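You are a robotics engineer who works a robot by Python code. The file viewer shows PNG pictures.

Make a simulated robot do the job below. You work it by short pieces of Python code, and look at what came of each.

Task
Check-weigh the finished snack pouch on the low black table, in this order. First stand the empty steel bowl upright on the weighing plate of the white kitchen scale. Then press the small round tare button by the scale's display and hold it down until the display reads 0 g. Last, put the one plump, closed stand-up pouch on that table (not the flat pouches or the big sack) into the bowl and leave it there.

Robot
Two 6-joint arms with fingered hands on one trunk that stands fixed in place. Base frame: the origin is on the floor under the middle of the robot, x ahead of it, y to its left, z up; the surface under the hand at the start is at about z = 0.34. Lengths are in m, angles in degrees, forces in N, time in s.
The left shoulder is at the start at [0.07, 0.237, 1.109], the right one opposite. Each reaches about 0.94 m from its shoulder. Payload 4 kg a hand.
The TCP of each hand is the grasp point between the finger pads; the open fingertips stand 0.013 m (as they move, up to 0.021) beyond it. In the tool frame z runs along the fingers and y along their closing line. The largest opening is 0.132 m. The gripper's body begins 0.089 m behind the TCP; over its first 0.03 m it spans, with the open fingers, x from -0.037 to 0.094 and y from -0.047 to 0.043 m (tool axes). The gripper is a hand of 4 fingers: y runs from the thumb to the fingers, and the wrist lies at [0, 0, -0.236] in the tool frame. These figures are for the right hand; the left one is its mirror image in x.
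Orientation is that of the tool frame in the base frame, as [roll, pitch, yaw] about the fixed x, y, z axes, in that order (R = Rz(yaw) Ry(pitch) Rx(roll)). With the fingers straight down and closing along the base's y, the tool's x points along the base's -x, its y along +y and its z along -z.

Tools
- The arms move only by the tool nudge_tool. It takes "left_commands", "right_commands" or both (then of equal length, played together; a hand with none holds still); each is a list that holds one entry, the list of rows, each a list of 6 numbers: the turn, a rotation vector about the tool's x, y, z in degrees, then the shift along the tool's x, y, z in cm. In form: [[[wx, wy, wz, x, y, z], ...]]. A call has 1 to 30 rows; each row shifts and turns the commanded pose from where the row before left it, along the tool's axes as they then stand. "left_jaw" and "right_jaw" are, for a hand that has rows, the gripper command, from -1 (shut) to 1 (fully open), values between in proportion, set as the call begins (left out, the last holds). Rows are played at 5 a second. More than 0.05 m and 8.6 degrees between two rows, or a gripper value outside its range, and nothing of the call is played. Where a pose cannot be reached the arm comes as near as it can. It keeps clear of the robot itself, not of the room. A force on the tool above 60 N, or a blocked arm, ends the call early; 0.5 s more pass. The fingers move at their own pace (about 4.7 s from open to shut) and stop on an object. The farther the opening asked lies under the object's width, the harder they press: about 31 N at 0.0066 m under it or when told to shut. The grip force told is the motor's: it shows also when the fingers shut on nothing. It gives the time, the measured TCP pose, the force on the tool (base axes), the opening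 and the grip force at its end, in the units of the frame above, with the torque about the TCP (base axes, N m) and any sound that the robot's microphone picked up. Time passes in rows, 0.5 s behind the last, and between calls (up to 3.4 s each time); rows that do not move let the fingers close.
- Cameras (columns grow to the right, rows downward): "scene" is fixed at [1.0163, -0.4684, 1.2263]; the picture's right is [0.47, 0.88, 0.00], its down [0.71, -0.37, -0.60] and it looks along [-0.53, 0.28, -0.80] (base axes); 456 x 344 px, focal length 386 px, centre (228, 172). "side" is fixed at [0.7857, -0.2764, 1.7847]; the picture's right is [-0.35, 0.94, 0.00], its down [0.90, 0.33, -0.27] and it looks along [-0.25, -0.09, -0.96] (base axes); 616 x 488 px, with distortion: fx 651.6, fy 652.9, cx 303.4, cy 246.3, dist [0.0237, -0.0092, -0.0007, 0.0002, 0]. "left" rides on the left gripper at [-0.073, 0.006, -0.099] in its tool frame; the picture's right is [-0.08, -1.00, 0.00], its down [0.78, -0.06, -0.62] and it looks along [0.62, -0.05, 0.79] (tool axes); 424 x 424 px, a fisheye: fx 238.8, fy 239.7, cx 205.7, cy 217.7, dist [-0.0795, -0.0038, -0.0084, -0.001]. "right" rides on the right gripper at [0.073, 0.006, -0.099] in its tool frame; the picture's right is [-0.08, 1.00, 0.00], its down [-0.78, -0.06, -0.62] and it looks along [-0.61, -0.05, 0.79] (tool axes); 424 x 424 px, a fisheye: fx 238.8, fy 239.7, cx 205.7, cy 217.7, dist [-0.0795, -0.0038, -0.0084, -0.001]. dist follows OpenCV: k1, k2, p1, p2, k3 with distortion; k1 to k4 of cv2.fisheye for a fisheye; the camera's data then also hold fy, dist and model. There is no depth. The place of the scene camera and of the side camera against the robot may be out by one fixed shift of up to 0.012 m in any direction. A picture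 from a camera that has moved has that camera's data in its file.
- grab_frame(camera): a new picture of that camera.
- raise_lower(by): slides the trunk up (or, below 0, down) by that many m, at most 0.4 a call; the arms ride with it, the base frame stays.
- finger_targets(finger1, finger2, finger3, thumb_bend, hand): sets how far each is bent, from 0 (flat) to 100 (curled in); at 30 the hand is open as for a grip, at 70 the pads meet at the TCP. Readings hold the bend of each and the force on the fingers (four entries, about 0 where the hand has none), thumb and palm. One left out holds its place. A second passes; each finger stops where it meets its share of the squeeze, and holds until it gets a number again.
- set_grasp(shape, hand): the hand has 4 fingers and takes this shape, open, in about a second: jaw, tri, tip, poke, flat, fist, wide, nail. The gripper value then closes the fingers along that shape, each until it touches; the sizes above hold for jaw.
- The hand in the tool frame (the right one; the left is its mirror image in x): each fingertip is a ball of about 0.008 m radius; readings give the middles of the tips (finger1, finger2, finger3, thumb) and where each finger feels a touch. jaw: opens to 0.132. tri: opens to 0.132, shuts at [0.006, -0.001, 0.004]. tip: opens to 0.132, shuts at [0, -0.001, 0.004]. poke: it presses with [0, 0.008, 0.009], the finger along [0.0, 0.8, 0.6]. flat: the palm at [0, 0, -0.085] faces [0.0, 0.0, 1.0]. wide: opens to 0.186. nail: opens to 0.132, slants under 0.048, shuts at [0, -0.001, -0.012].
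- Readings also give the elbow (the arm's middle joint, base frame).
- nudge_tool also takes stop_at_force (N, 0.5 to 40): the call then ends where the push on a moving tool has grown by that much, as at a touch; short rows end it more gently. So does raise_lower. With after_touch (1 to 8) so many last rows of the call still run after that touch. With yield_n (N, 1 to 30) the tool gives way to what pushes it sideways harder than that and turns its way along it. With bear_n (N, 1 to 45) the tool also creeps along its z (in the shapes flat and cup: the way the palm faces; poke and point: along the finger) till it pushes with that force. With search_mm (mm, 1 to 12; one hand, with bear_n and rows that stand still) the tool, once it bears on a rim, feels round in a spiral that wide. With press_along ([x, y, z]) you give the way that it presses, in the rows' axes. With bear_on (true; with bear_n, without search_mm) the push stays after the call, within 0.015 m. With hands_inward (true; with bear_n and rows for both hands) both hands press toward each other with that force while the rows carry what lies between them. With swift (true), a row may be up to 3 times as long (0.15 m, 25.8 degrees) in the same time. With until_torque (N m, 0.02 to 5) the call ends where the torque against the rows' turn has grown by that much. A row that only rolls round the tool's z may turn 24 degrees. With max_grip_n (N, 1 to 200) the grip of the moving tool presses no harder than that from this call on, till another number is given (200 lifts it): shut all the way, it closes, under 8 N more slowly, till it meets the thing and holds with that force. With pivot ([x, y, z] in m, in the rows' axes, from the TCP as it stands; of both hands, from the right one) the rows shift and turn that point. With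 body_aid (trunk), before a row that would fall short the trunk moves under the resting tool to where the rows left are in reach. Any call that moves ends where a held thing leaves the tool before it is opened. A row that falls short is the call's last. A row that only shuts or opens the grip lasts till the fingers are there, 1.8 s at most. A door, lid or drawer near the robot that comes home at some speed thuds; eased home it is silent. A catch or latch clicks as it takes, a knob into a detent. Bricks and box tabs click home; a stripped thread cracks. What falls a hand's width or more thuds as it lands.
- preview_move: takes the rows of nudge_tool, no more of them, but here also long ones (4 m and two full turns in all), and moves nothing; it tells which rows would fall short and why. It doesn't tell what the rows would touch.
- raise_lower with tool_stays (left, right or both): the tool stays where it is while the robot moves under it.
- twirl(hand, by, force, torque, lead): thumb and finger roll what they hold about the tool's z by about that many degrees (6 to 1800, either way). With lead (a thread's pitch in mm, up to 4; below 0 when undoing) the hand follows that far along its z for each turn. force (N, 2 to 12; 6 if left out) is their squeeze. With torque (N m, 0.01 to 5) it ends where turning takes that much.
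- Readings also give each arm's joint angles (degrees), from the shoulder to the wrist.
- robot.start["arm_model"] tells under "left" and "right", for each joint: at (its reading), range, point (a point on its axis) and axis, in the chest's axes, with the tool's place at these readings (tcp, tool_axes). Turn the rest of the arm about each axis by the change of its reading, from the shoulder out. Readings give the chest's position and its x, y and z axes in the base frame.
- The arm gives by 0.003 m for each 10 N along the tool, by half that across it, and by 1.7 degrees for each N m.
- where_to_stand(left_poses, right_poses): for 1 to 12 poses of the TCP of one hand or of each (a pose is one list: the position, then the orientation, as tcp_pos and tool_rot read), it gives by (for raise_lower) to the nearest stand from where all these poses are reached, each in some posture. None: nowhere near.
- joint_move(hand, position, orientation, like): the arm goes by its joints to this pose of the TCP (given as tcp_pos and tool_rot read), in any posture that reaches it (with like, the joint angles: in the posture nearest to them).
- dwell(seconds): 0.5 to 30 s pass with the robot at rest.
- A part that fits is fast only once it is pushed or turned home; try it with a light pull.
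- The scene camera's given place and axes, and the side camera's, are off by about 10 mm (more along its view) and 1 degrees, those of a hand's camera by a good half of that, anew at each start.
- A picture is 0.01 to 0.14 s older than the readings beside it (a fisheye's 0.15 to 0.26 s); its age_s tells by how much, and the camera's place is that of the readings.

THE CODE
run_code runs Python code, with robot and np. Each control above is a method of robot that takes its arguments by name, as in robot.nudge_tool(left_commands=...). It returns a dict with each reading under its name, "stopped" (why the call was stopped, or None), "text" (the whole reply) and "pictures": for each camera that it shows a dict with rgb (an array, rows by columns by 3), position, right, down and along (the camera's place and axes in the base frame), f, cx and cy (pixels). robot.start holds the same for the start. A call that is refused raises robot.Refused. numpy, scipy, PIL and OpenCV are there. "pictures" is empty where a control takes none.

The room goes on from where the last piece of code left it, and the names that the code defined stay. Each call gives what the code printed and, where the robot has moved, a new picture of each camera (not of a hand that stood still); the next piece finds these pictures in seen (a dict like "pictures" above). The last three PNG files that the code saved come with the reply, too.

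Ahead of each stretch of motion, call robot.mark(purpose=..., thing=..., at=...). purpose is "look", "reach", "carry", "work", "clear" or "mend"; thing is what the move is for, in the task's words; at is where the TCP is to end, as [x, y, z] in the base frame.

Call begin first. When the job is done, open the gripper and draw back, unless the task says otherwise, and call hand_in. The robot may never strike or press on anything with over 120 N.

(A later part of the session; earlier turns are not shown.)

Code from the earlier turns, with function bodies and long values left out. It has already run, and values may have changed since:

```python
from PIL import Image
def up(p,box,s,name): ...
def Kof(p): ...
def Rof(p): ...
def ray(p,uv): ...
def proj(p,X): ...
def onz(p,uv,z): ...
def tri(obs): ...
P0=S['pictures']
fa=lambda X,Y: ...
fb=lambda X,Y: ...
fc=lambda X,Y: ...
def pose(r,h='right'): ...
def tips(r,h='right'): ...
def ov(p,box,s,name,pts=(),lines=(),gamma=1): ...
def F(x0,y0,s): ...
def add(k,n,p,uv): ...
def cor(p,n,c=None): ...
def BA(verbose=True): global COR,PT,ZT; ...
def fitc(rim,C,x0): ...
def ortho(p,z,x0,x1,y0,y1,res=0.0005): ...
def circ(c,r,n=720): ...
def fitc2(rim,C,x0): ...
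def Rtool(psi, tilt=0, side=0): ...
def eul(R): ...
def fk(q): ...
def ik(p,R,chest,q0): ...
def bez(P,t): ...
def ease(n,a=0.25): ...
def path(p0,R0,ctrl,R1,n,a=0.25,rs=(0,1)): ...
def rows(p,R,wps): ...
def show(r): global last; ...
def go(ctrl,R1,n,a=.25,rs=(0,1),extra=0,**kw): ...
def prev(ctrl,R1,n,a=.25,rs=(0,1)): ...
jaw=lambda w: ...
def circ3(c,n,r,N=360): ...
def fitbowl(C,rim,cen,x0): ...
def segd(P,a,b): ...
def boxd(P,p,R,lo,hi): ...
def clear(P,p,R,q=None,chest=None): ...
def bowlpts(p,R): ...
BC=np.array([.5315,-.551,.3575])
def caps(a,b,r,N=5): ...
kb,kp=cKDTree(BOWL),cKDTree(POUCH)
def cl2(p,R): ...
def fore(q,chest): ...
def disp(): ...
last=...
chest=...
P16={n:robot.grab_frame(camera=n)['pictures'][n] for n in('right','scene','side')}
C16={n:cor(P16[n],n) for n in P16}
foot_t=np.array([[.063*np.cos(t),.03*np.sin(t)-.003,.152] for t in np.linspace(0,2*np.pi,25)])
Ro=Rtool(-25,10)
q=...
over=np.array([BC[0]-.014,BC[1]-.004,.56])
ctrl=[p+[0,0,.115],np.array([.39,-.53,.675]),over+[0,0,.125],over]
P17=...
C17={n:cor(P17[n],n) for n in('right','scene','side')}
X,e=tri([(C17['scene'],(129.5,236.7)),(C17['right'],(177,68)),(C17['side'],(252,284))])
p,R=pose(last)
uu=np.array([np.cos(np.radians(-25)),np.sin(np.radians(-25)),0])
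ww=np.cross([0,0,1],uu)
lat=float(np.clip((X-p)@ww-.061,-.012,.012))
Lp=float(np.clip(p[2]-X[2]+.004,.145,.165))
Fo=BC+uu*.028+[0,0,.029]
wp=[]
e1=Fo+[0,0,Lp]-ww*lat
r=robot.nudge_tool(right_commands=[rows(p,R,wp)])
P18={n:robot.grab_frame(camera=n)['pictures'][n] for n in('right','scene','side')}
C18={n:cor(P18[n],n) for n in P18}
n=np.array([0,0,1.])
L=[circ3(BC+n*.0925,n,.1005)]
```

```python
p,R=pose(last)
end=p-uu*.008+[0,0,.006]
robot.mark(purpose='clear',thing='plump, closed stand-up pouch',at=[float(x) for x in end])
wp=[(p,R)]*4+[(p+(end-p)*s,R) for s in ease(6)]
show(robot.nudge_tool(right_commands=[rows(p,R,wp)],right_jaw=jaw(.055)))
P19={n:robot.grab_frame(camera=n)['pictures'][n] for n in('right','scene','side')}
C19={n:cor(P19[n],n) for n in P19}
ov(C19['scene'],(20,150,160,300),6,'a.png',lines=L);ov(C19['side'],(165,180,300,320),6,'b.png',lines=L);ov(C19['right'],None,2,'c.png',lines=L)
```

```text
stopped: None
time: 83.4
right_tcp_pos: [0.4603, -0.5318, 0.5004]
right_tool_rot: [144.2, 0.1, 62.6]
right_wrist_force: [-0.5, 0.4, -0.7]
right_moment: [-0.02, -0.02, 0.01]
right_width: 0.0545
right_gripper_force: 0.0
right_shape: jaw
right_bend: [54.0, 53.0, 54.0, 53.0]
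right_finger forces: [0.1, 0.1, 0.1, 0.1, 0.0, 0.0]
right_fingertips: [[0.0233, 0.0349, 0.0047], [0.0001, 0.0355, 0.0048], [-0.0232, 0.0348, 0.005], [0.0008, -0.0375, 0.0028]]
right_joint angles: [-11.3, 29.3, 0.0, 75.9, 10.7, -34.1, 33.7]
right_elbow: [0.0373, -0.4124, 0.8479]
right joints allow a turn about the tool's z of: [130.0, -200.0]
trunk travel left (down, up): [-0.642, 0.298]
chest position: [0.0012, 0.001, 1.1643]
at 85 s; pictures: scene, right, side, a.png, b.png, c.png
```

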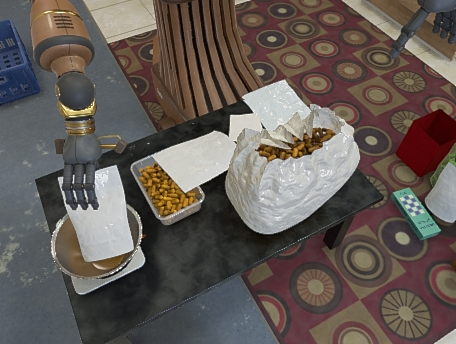

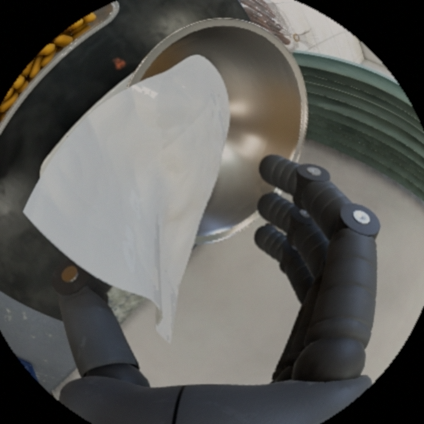

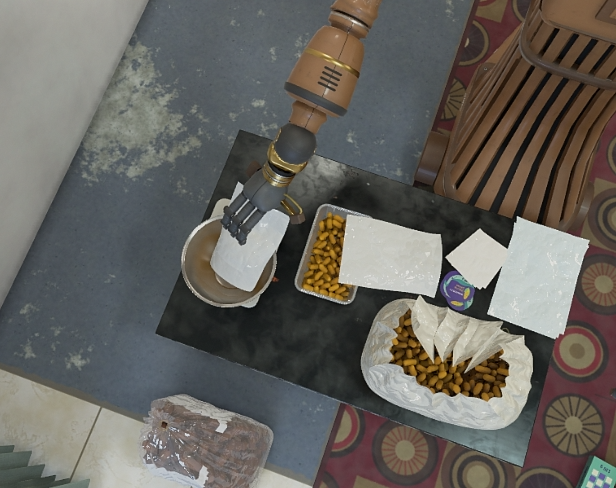

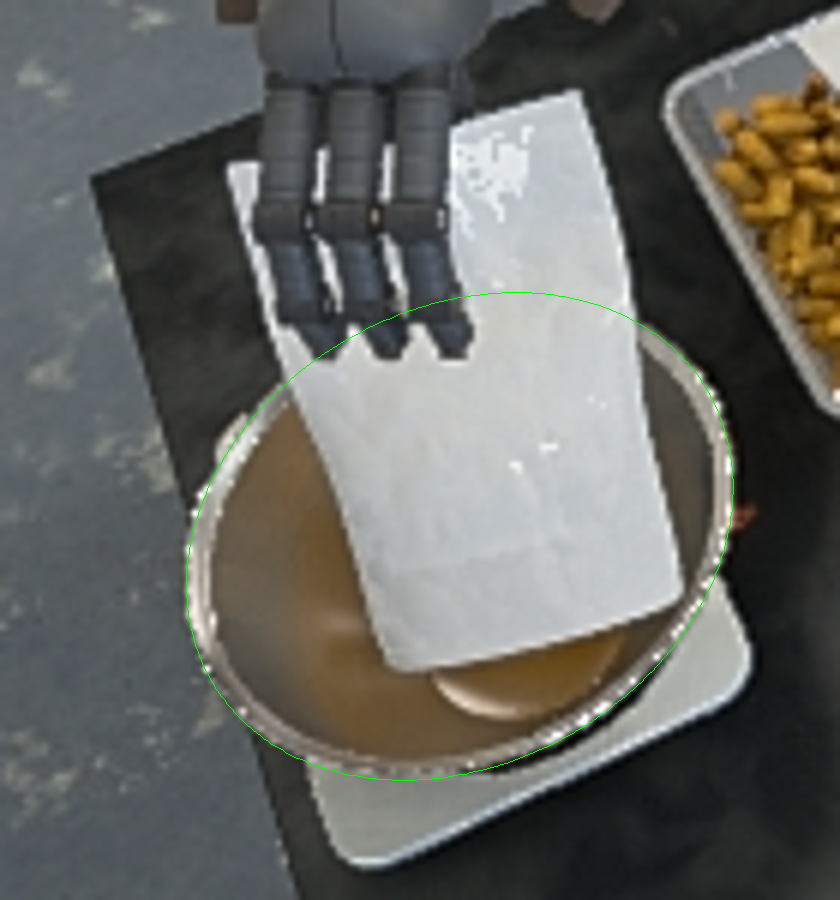

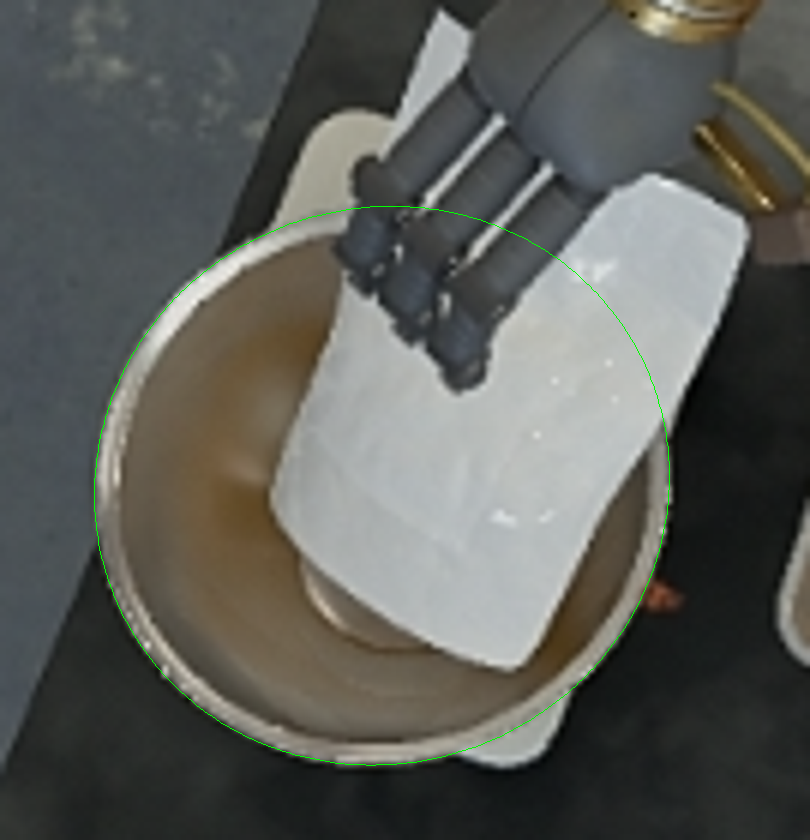

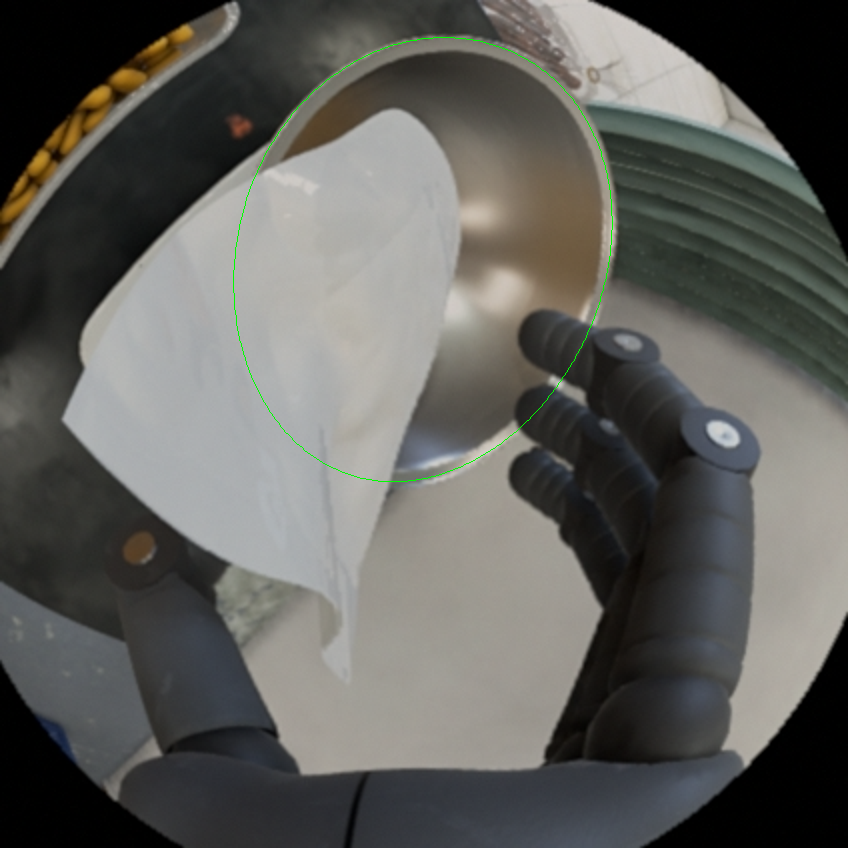

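```python
fA,fB,fC=F(20,150,6),F(165,180,6),F(0,0,2)
p,R=pose(last);K={}
for k,a,b,c in[('t+',(581,89),(748,218),(62,420)),('t-',(227,163),(440,10),(348,683)),('f+',(685,595),(520,668),(395,108)),('f-',(395,670),(270,500),None)]:
    X,e=tri([(C19['scene'],fA(*a)),(C19['side'],fB(*b))]+([(C19['right'],fC(*c))] if c else []));K[k]=X
    print(k,X,'rel bowl',X-BC,'tool',R.T@(X-p),e)
print('mid',np.mean(list(K.values()),0)-BC,'thumb',tips(last)[3]-BC)
P20={n:robot.grab_frame(camera=n)['pictures'][n] for n in('right','scene','side')}
C20={n:cor(P20[n],n) for n in P20}
ov(C20['scene'],(20,150,160,300),6,'a.png',pts=list(K.values()));ov(C20['side'],(165,170,300,320),6,'b.png',pts=list(K.values()));ov(C20['right'],None,2,'c.png',pts=list(K.values()))
```

```text
t+ [ 0.422  -0.4514  0.5282] rel bowl [-0.1095  0.0996  0.1707] tool [ 0.0537 -0.0412 -0.0642] [array([-1.1, -0.2]), array([0.3, 0.4]), array([-2.2, -5.2])]
t- [ 0.3832 -0.5794  0.5164] rel bowl [-0.1483 -0.0284  0.1589] tool [-0.0778 -0.0285 -0.0401] [array([0.1, 0.1]), array([-0.1,  0. ]), array([-0.3,  0.4])]
f+ [ 0.5677 -0.4901  0.3899] rel bowl [0.0362 0.0609 0.0324] tool [ 0.0867 -0.0028  0.1341] [array([-0.2,  0.1]), array([0.4, 0. ]), array([0.3, 0.4])]
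f- [ 0.5387 -0.6012  0.3809] rel bowl [ 0.0072 -0.0502  0.0234] tool [-0.0253  0.0124  0.1563] [array([-0.1,  0. ]), array([0.1, 0. ])]
mid [-0.0536  0.0205  0.0964] thumb [-0.0964  0.0331  0.1187]
at 90 s; pictures: a.png, b.png, c.png
```

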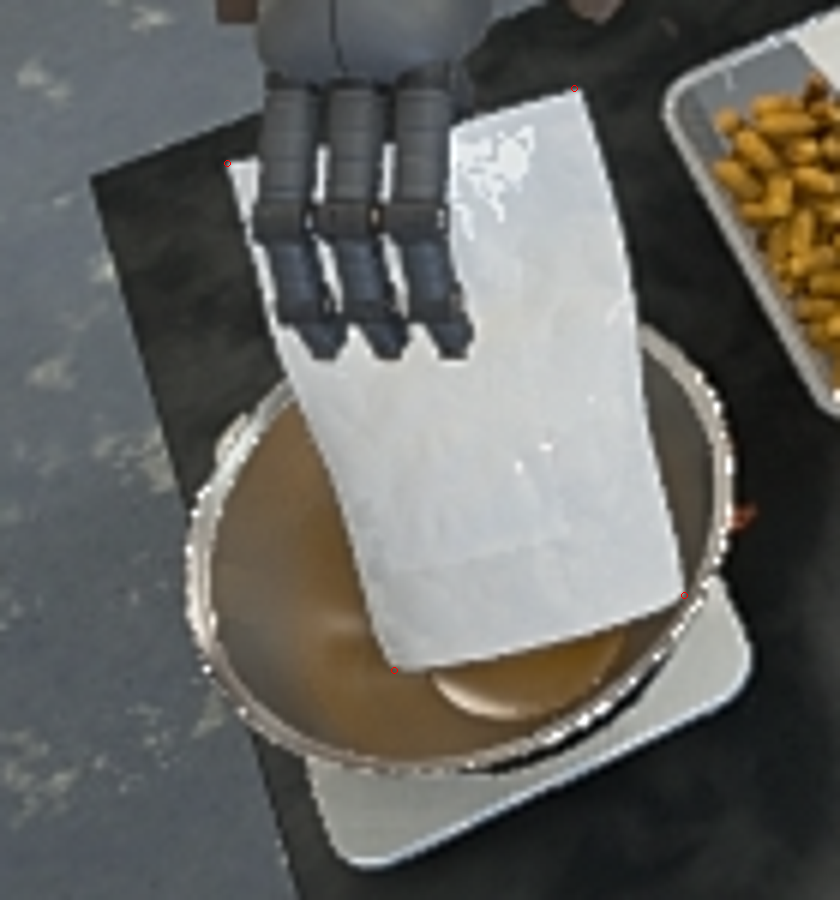

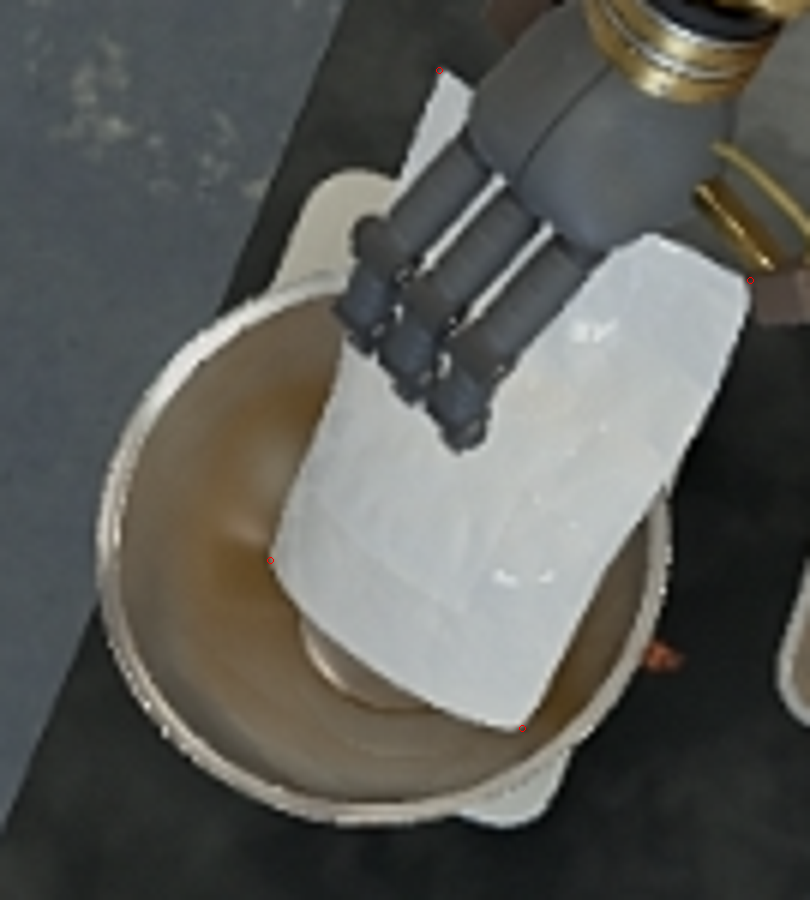

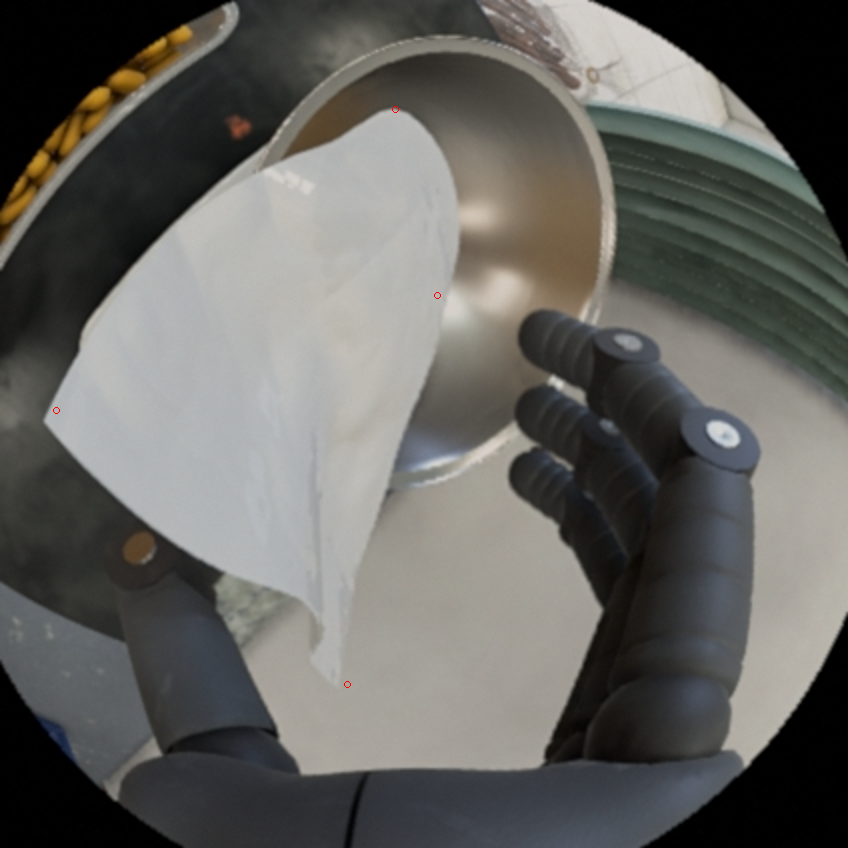

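```python
p,R=pose(last)
u3=np.array([np.cos(np.radians(-20)),np.sin(np.radians(-20)),0])
fin=p-u3*.125+[0,0,.095]
ctrl=[p-u3*.05+[0,0,.026],p-u3*.10+[0,0,.058],fin]
Rf=Rtool(-30,32)
t=prev(ctrl,Rf,12,a=.45,rs=(.4,1))
if 'every row' in t:
    robot.mark(purpose='clear',thing='plump, closed stand-up pouch',at=[float(x) for x in fin])
    r=go(ctrl,Rf,12,a=.45,rs=(.4,1),right_jaw=1)
P21={n:robot.grab_frame(camera=n)['pictures'][n] for n in('right','scene','side')}
C21={n:cor(P21[n],n) for n in P21}
ov(C21['scene'],(20,150,160,300),6,'a.png',lines=L);ov(C21['side'],(165,170,300,320),6,'b.png',lines=L);ov(C21['right'],None,2,'c.png',lines=L)
```

```text
every row is in reach
right fingertips at the last pose, as now bent (base frame): [[0.382, -0.484, 0.609], [0.371, -0.505, 0.609], [0.359, -0.524, 0.609], [0.317, -0.474, 0.571]]
stopped: None
time: 97.1
right_tcp_pos: [0.3424, -0.4883, 0.5946]
right_tool_rot: [147.4, 0.2, 60.5]
right_wrist_force: [0.7, 0.6, 1.0]
right_moment: [0.02, -0.01, -0.01]
right_width: 0.132
right_gripper_force: 0.0
right_shape: jaw
right_bend: [29.0, 30.0, 30.0, 30.0]
right_finger forces: [0.1, 0.0, 0.0, 0.0, 0.1, 0.0]
right_fingertips: [[0.0232, 0.0737, 0.0063], [0.0001, 0.0744, 0.005], [-0.0235, 0.0748, 0.0052], [-0.0003, -0.0762, 0.0034]]
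right_joint angles: [-39.4, 46.0, 0.0, 111.3, 5.5, -47.5, 63.8]
right_elbow: [-0.0633, -0.4939, 0.9483]
right joints allow a turn about the tool's z of: [100.0, -230.0]
trunk travel left (down, up): [-0.642, 0.298]
chest position: [0.0013, 0.001, 1.1643]
at 97 s; pictures: scene, right, side, a.png, b.png, c.png
```

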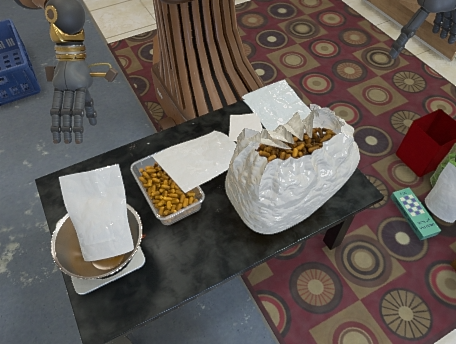

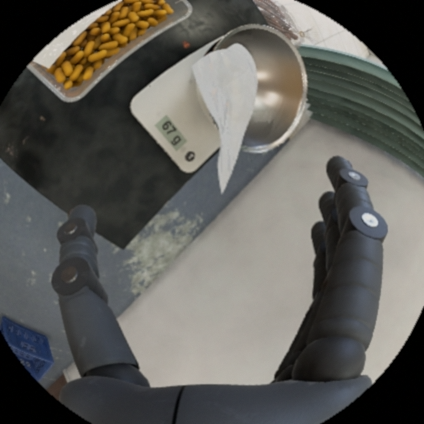

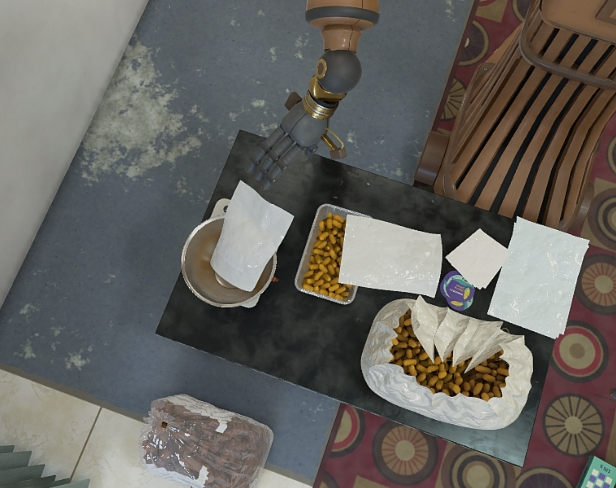

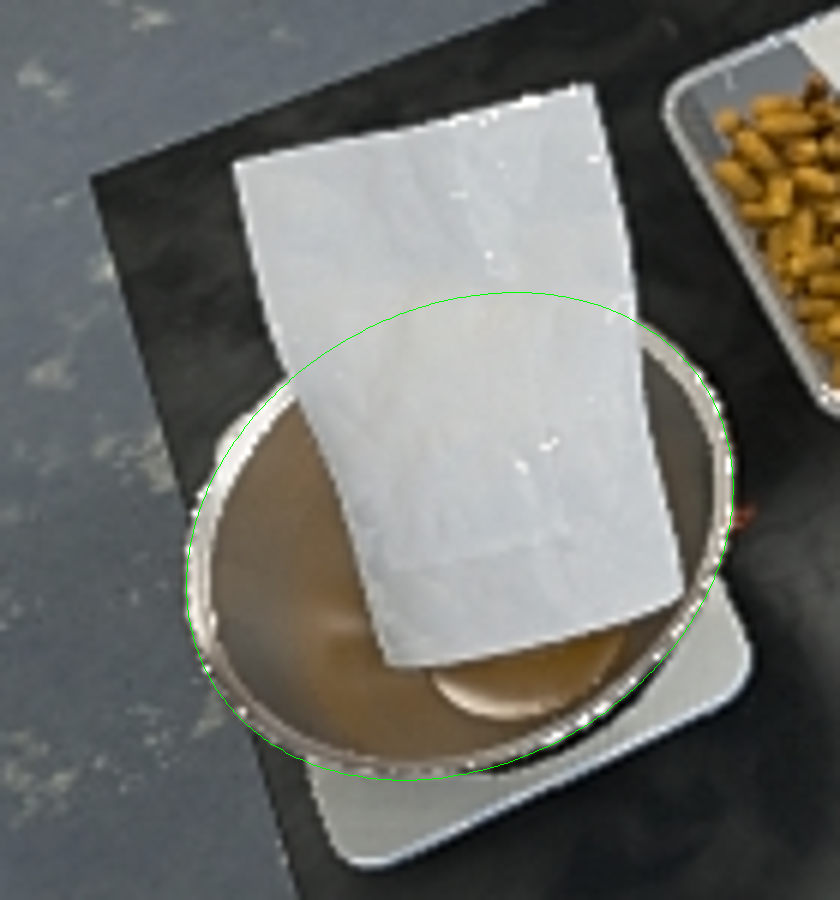

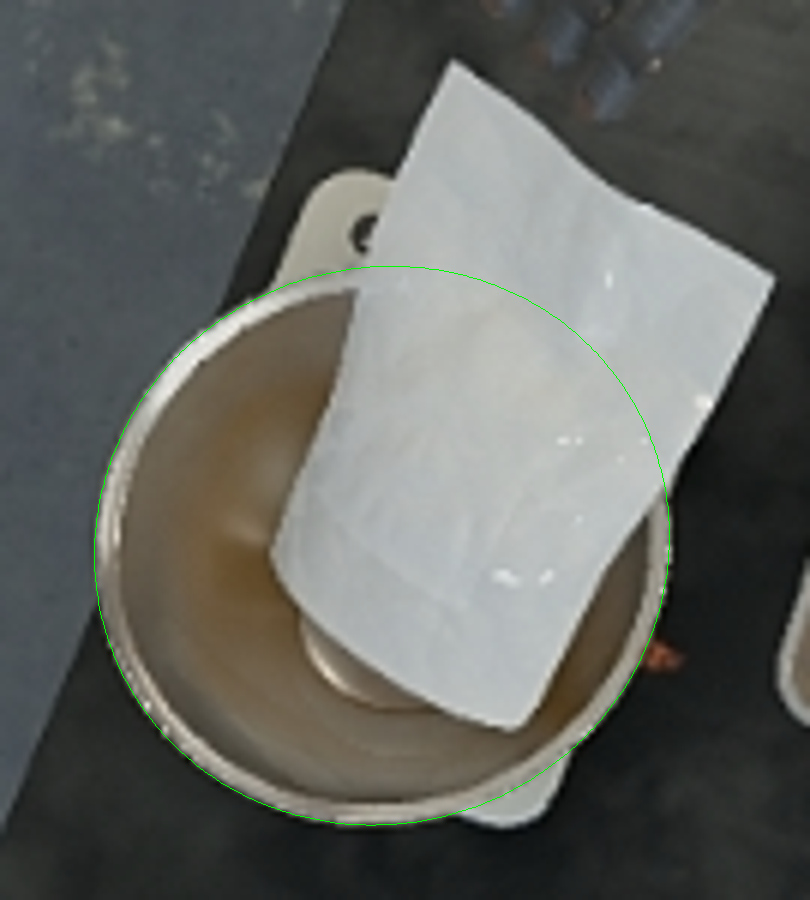

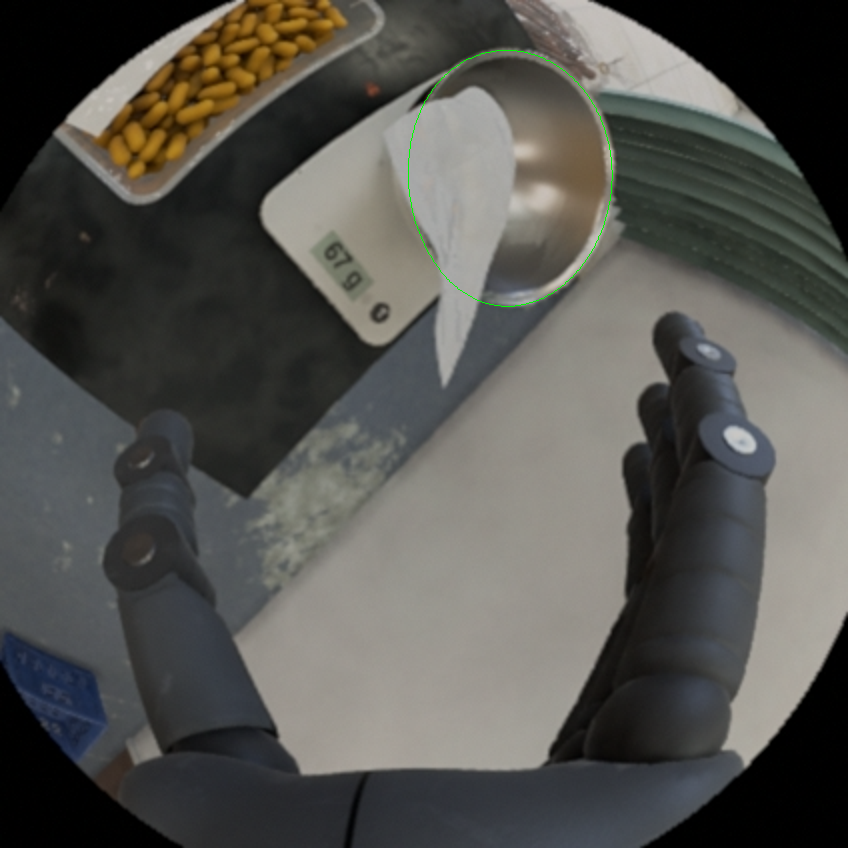

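```python
r=robot.dwell(seconds=2);print(r['time'],r.get('heard'))
P22={n:robot.grab_frame(camera=n)['pictures'][n] for n in('right','scene','side')}
Image.fromarray(np.hstack([np.array(ov(x['side'],(165,170,300,320),5,None)) for x in(P21,P22)])).save('a.png')
d=np.abs(P22['side']['rgb'].astype(int)-P0['side']['rgb'].astype(int)).max(2);d2=np.abs(P22['side']['rgb'].astype(int)-P21['side']['rgb'].astype(int)).max(2)
Image.fromarray(np.clip(np.hstack([d,d2])*3,0,255).astype(np.uint8)).save('b.png')
Image.fromarray(np.hstack([np.array(ov(x['right'],(120,10,320,210),4,None)) for x in(P21,P22)])).save('c.png')
```

```text
99.1 None
at 99 s; pictures: scene, side, a.png, b.png, c.png
```

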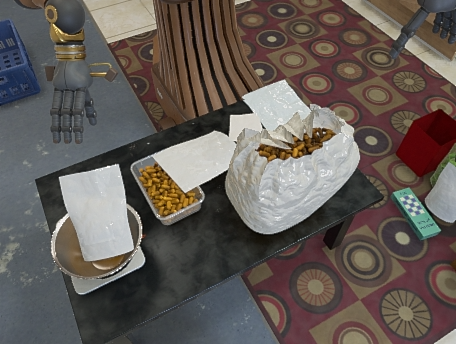

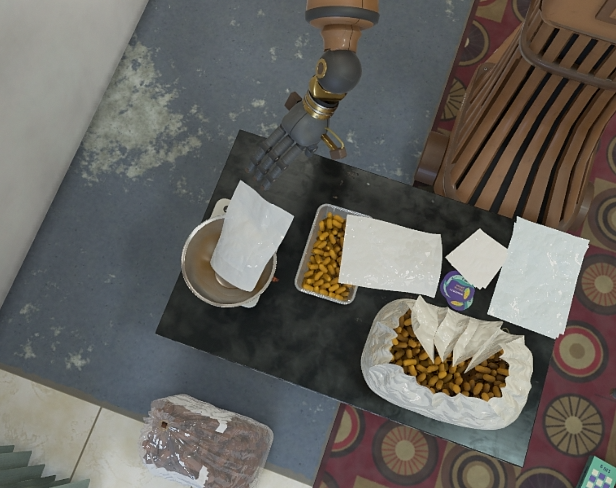

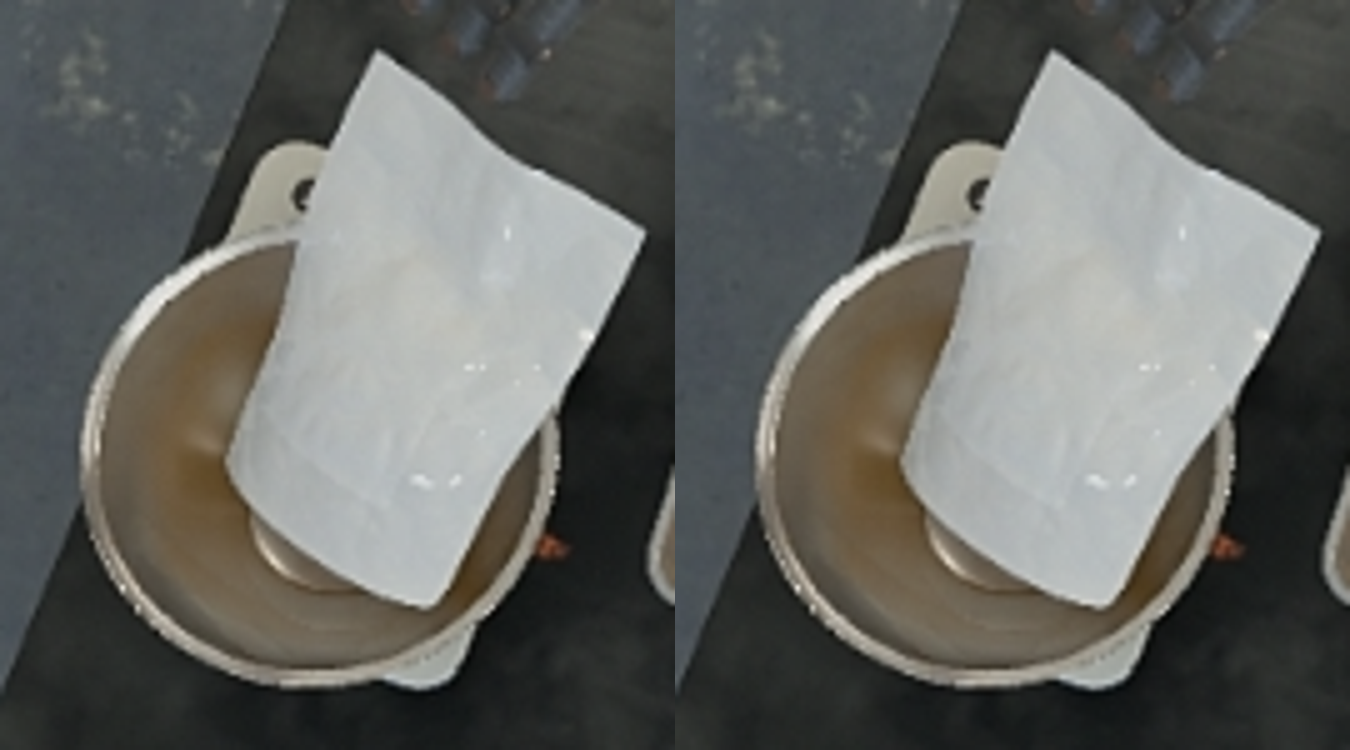

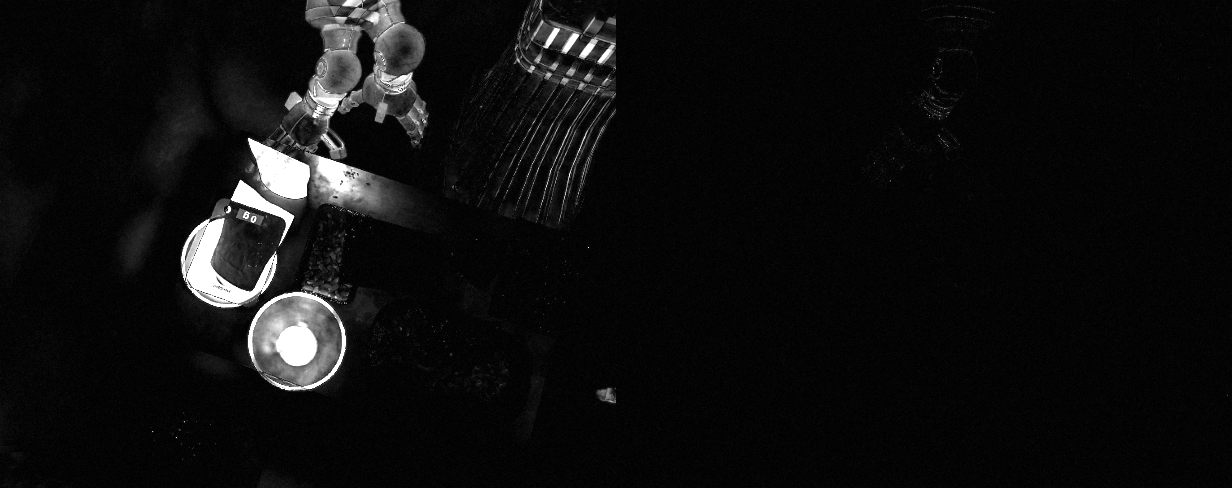

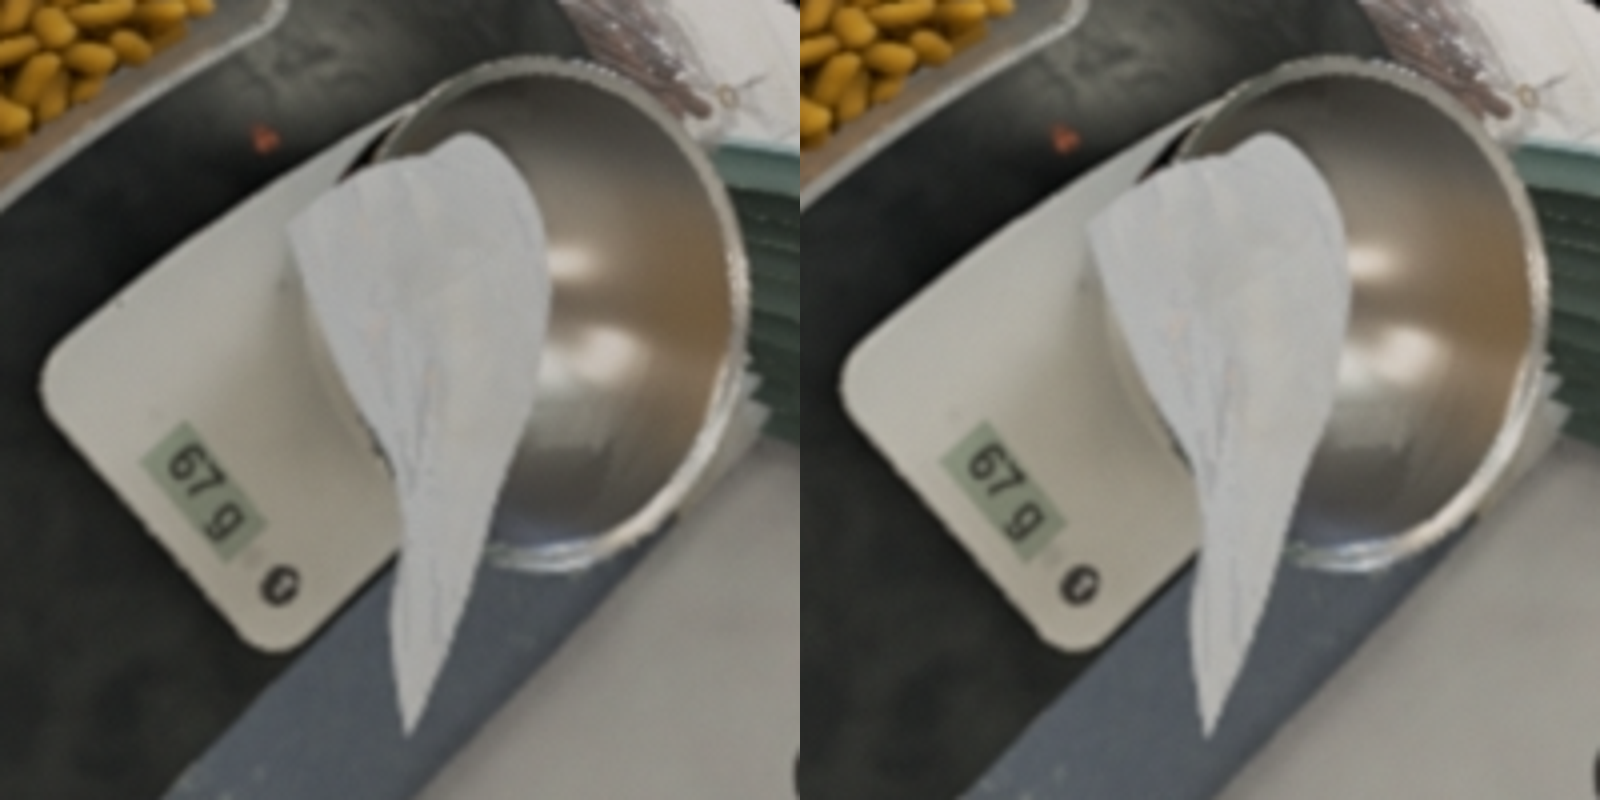

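Request:
hand_in()

```text
Handed in.
```

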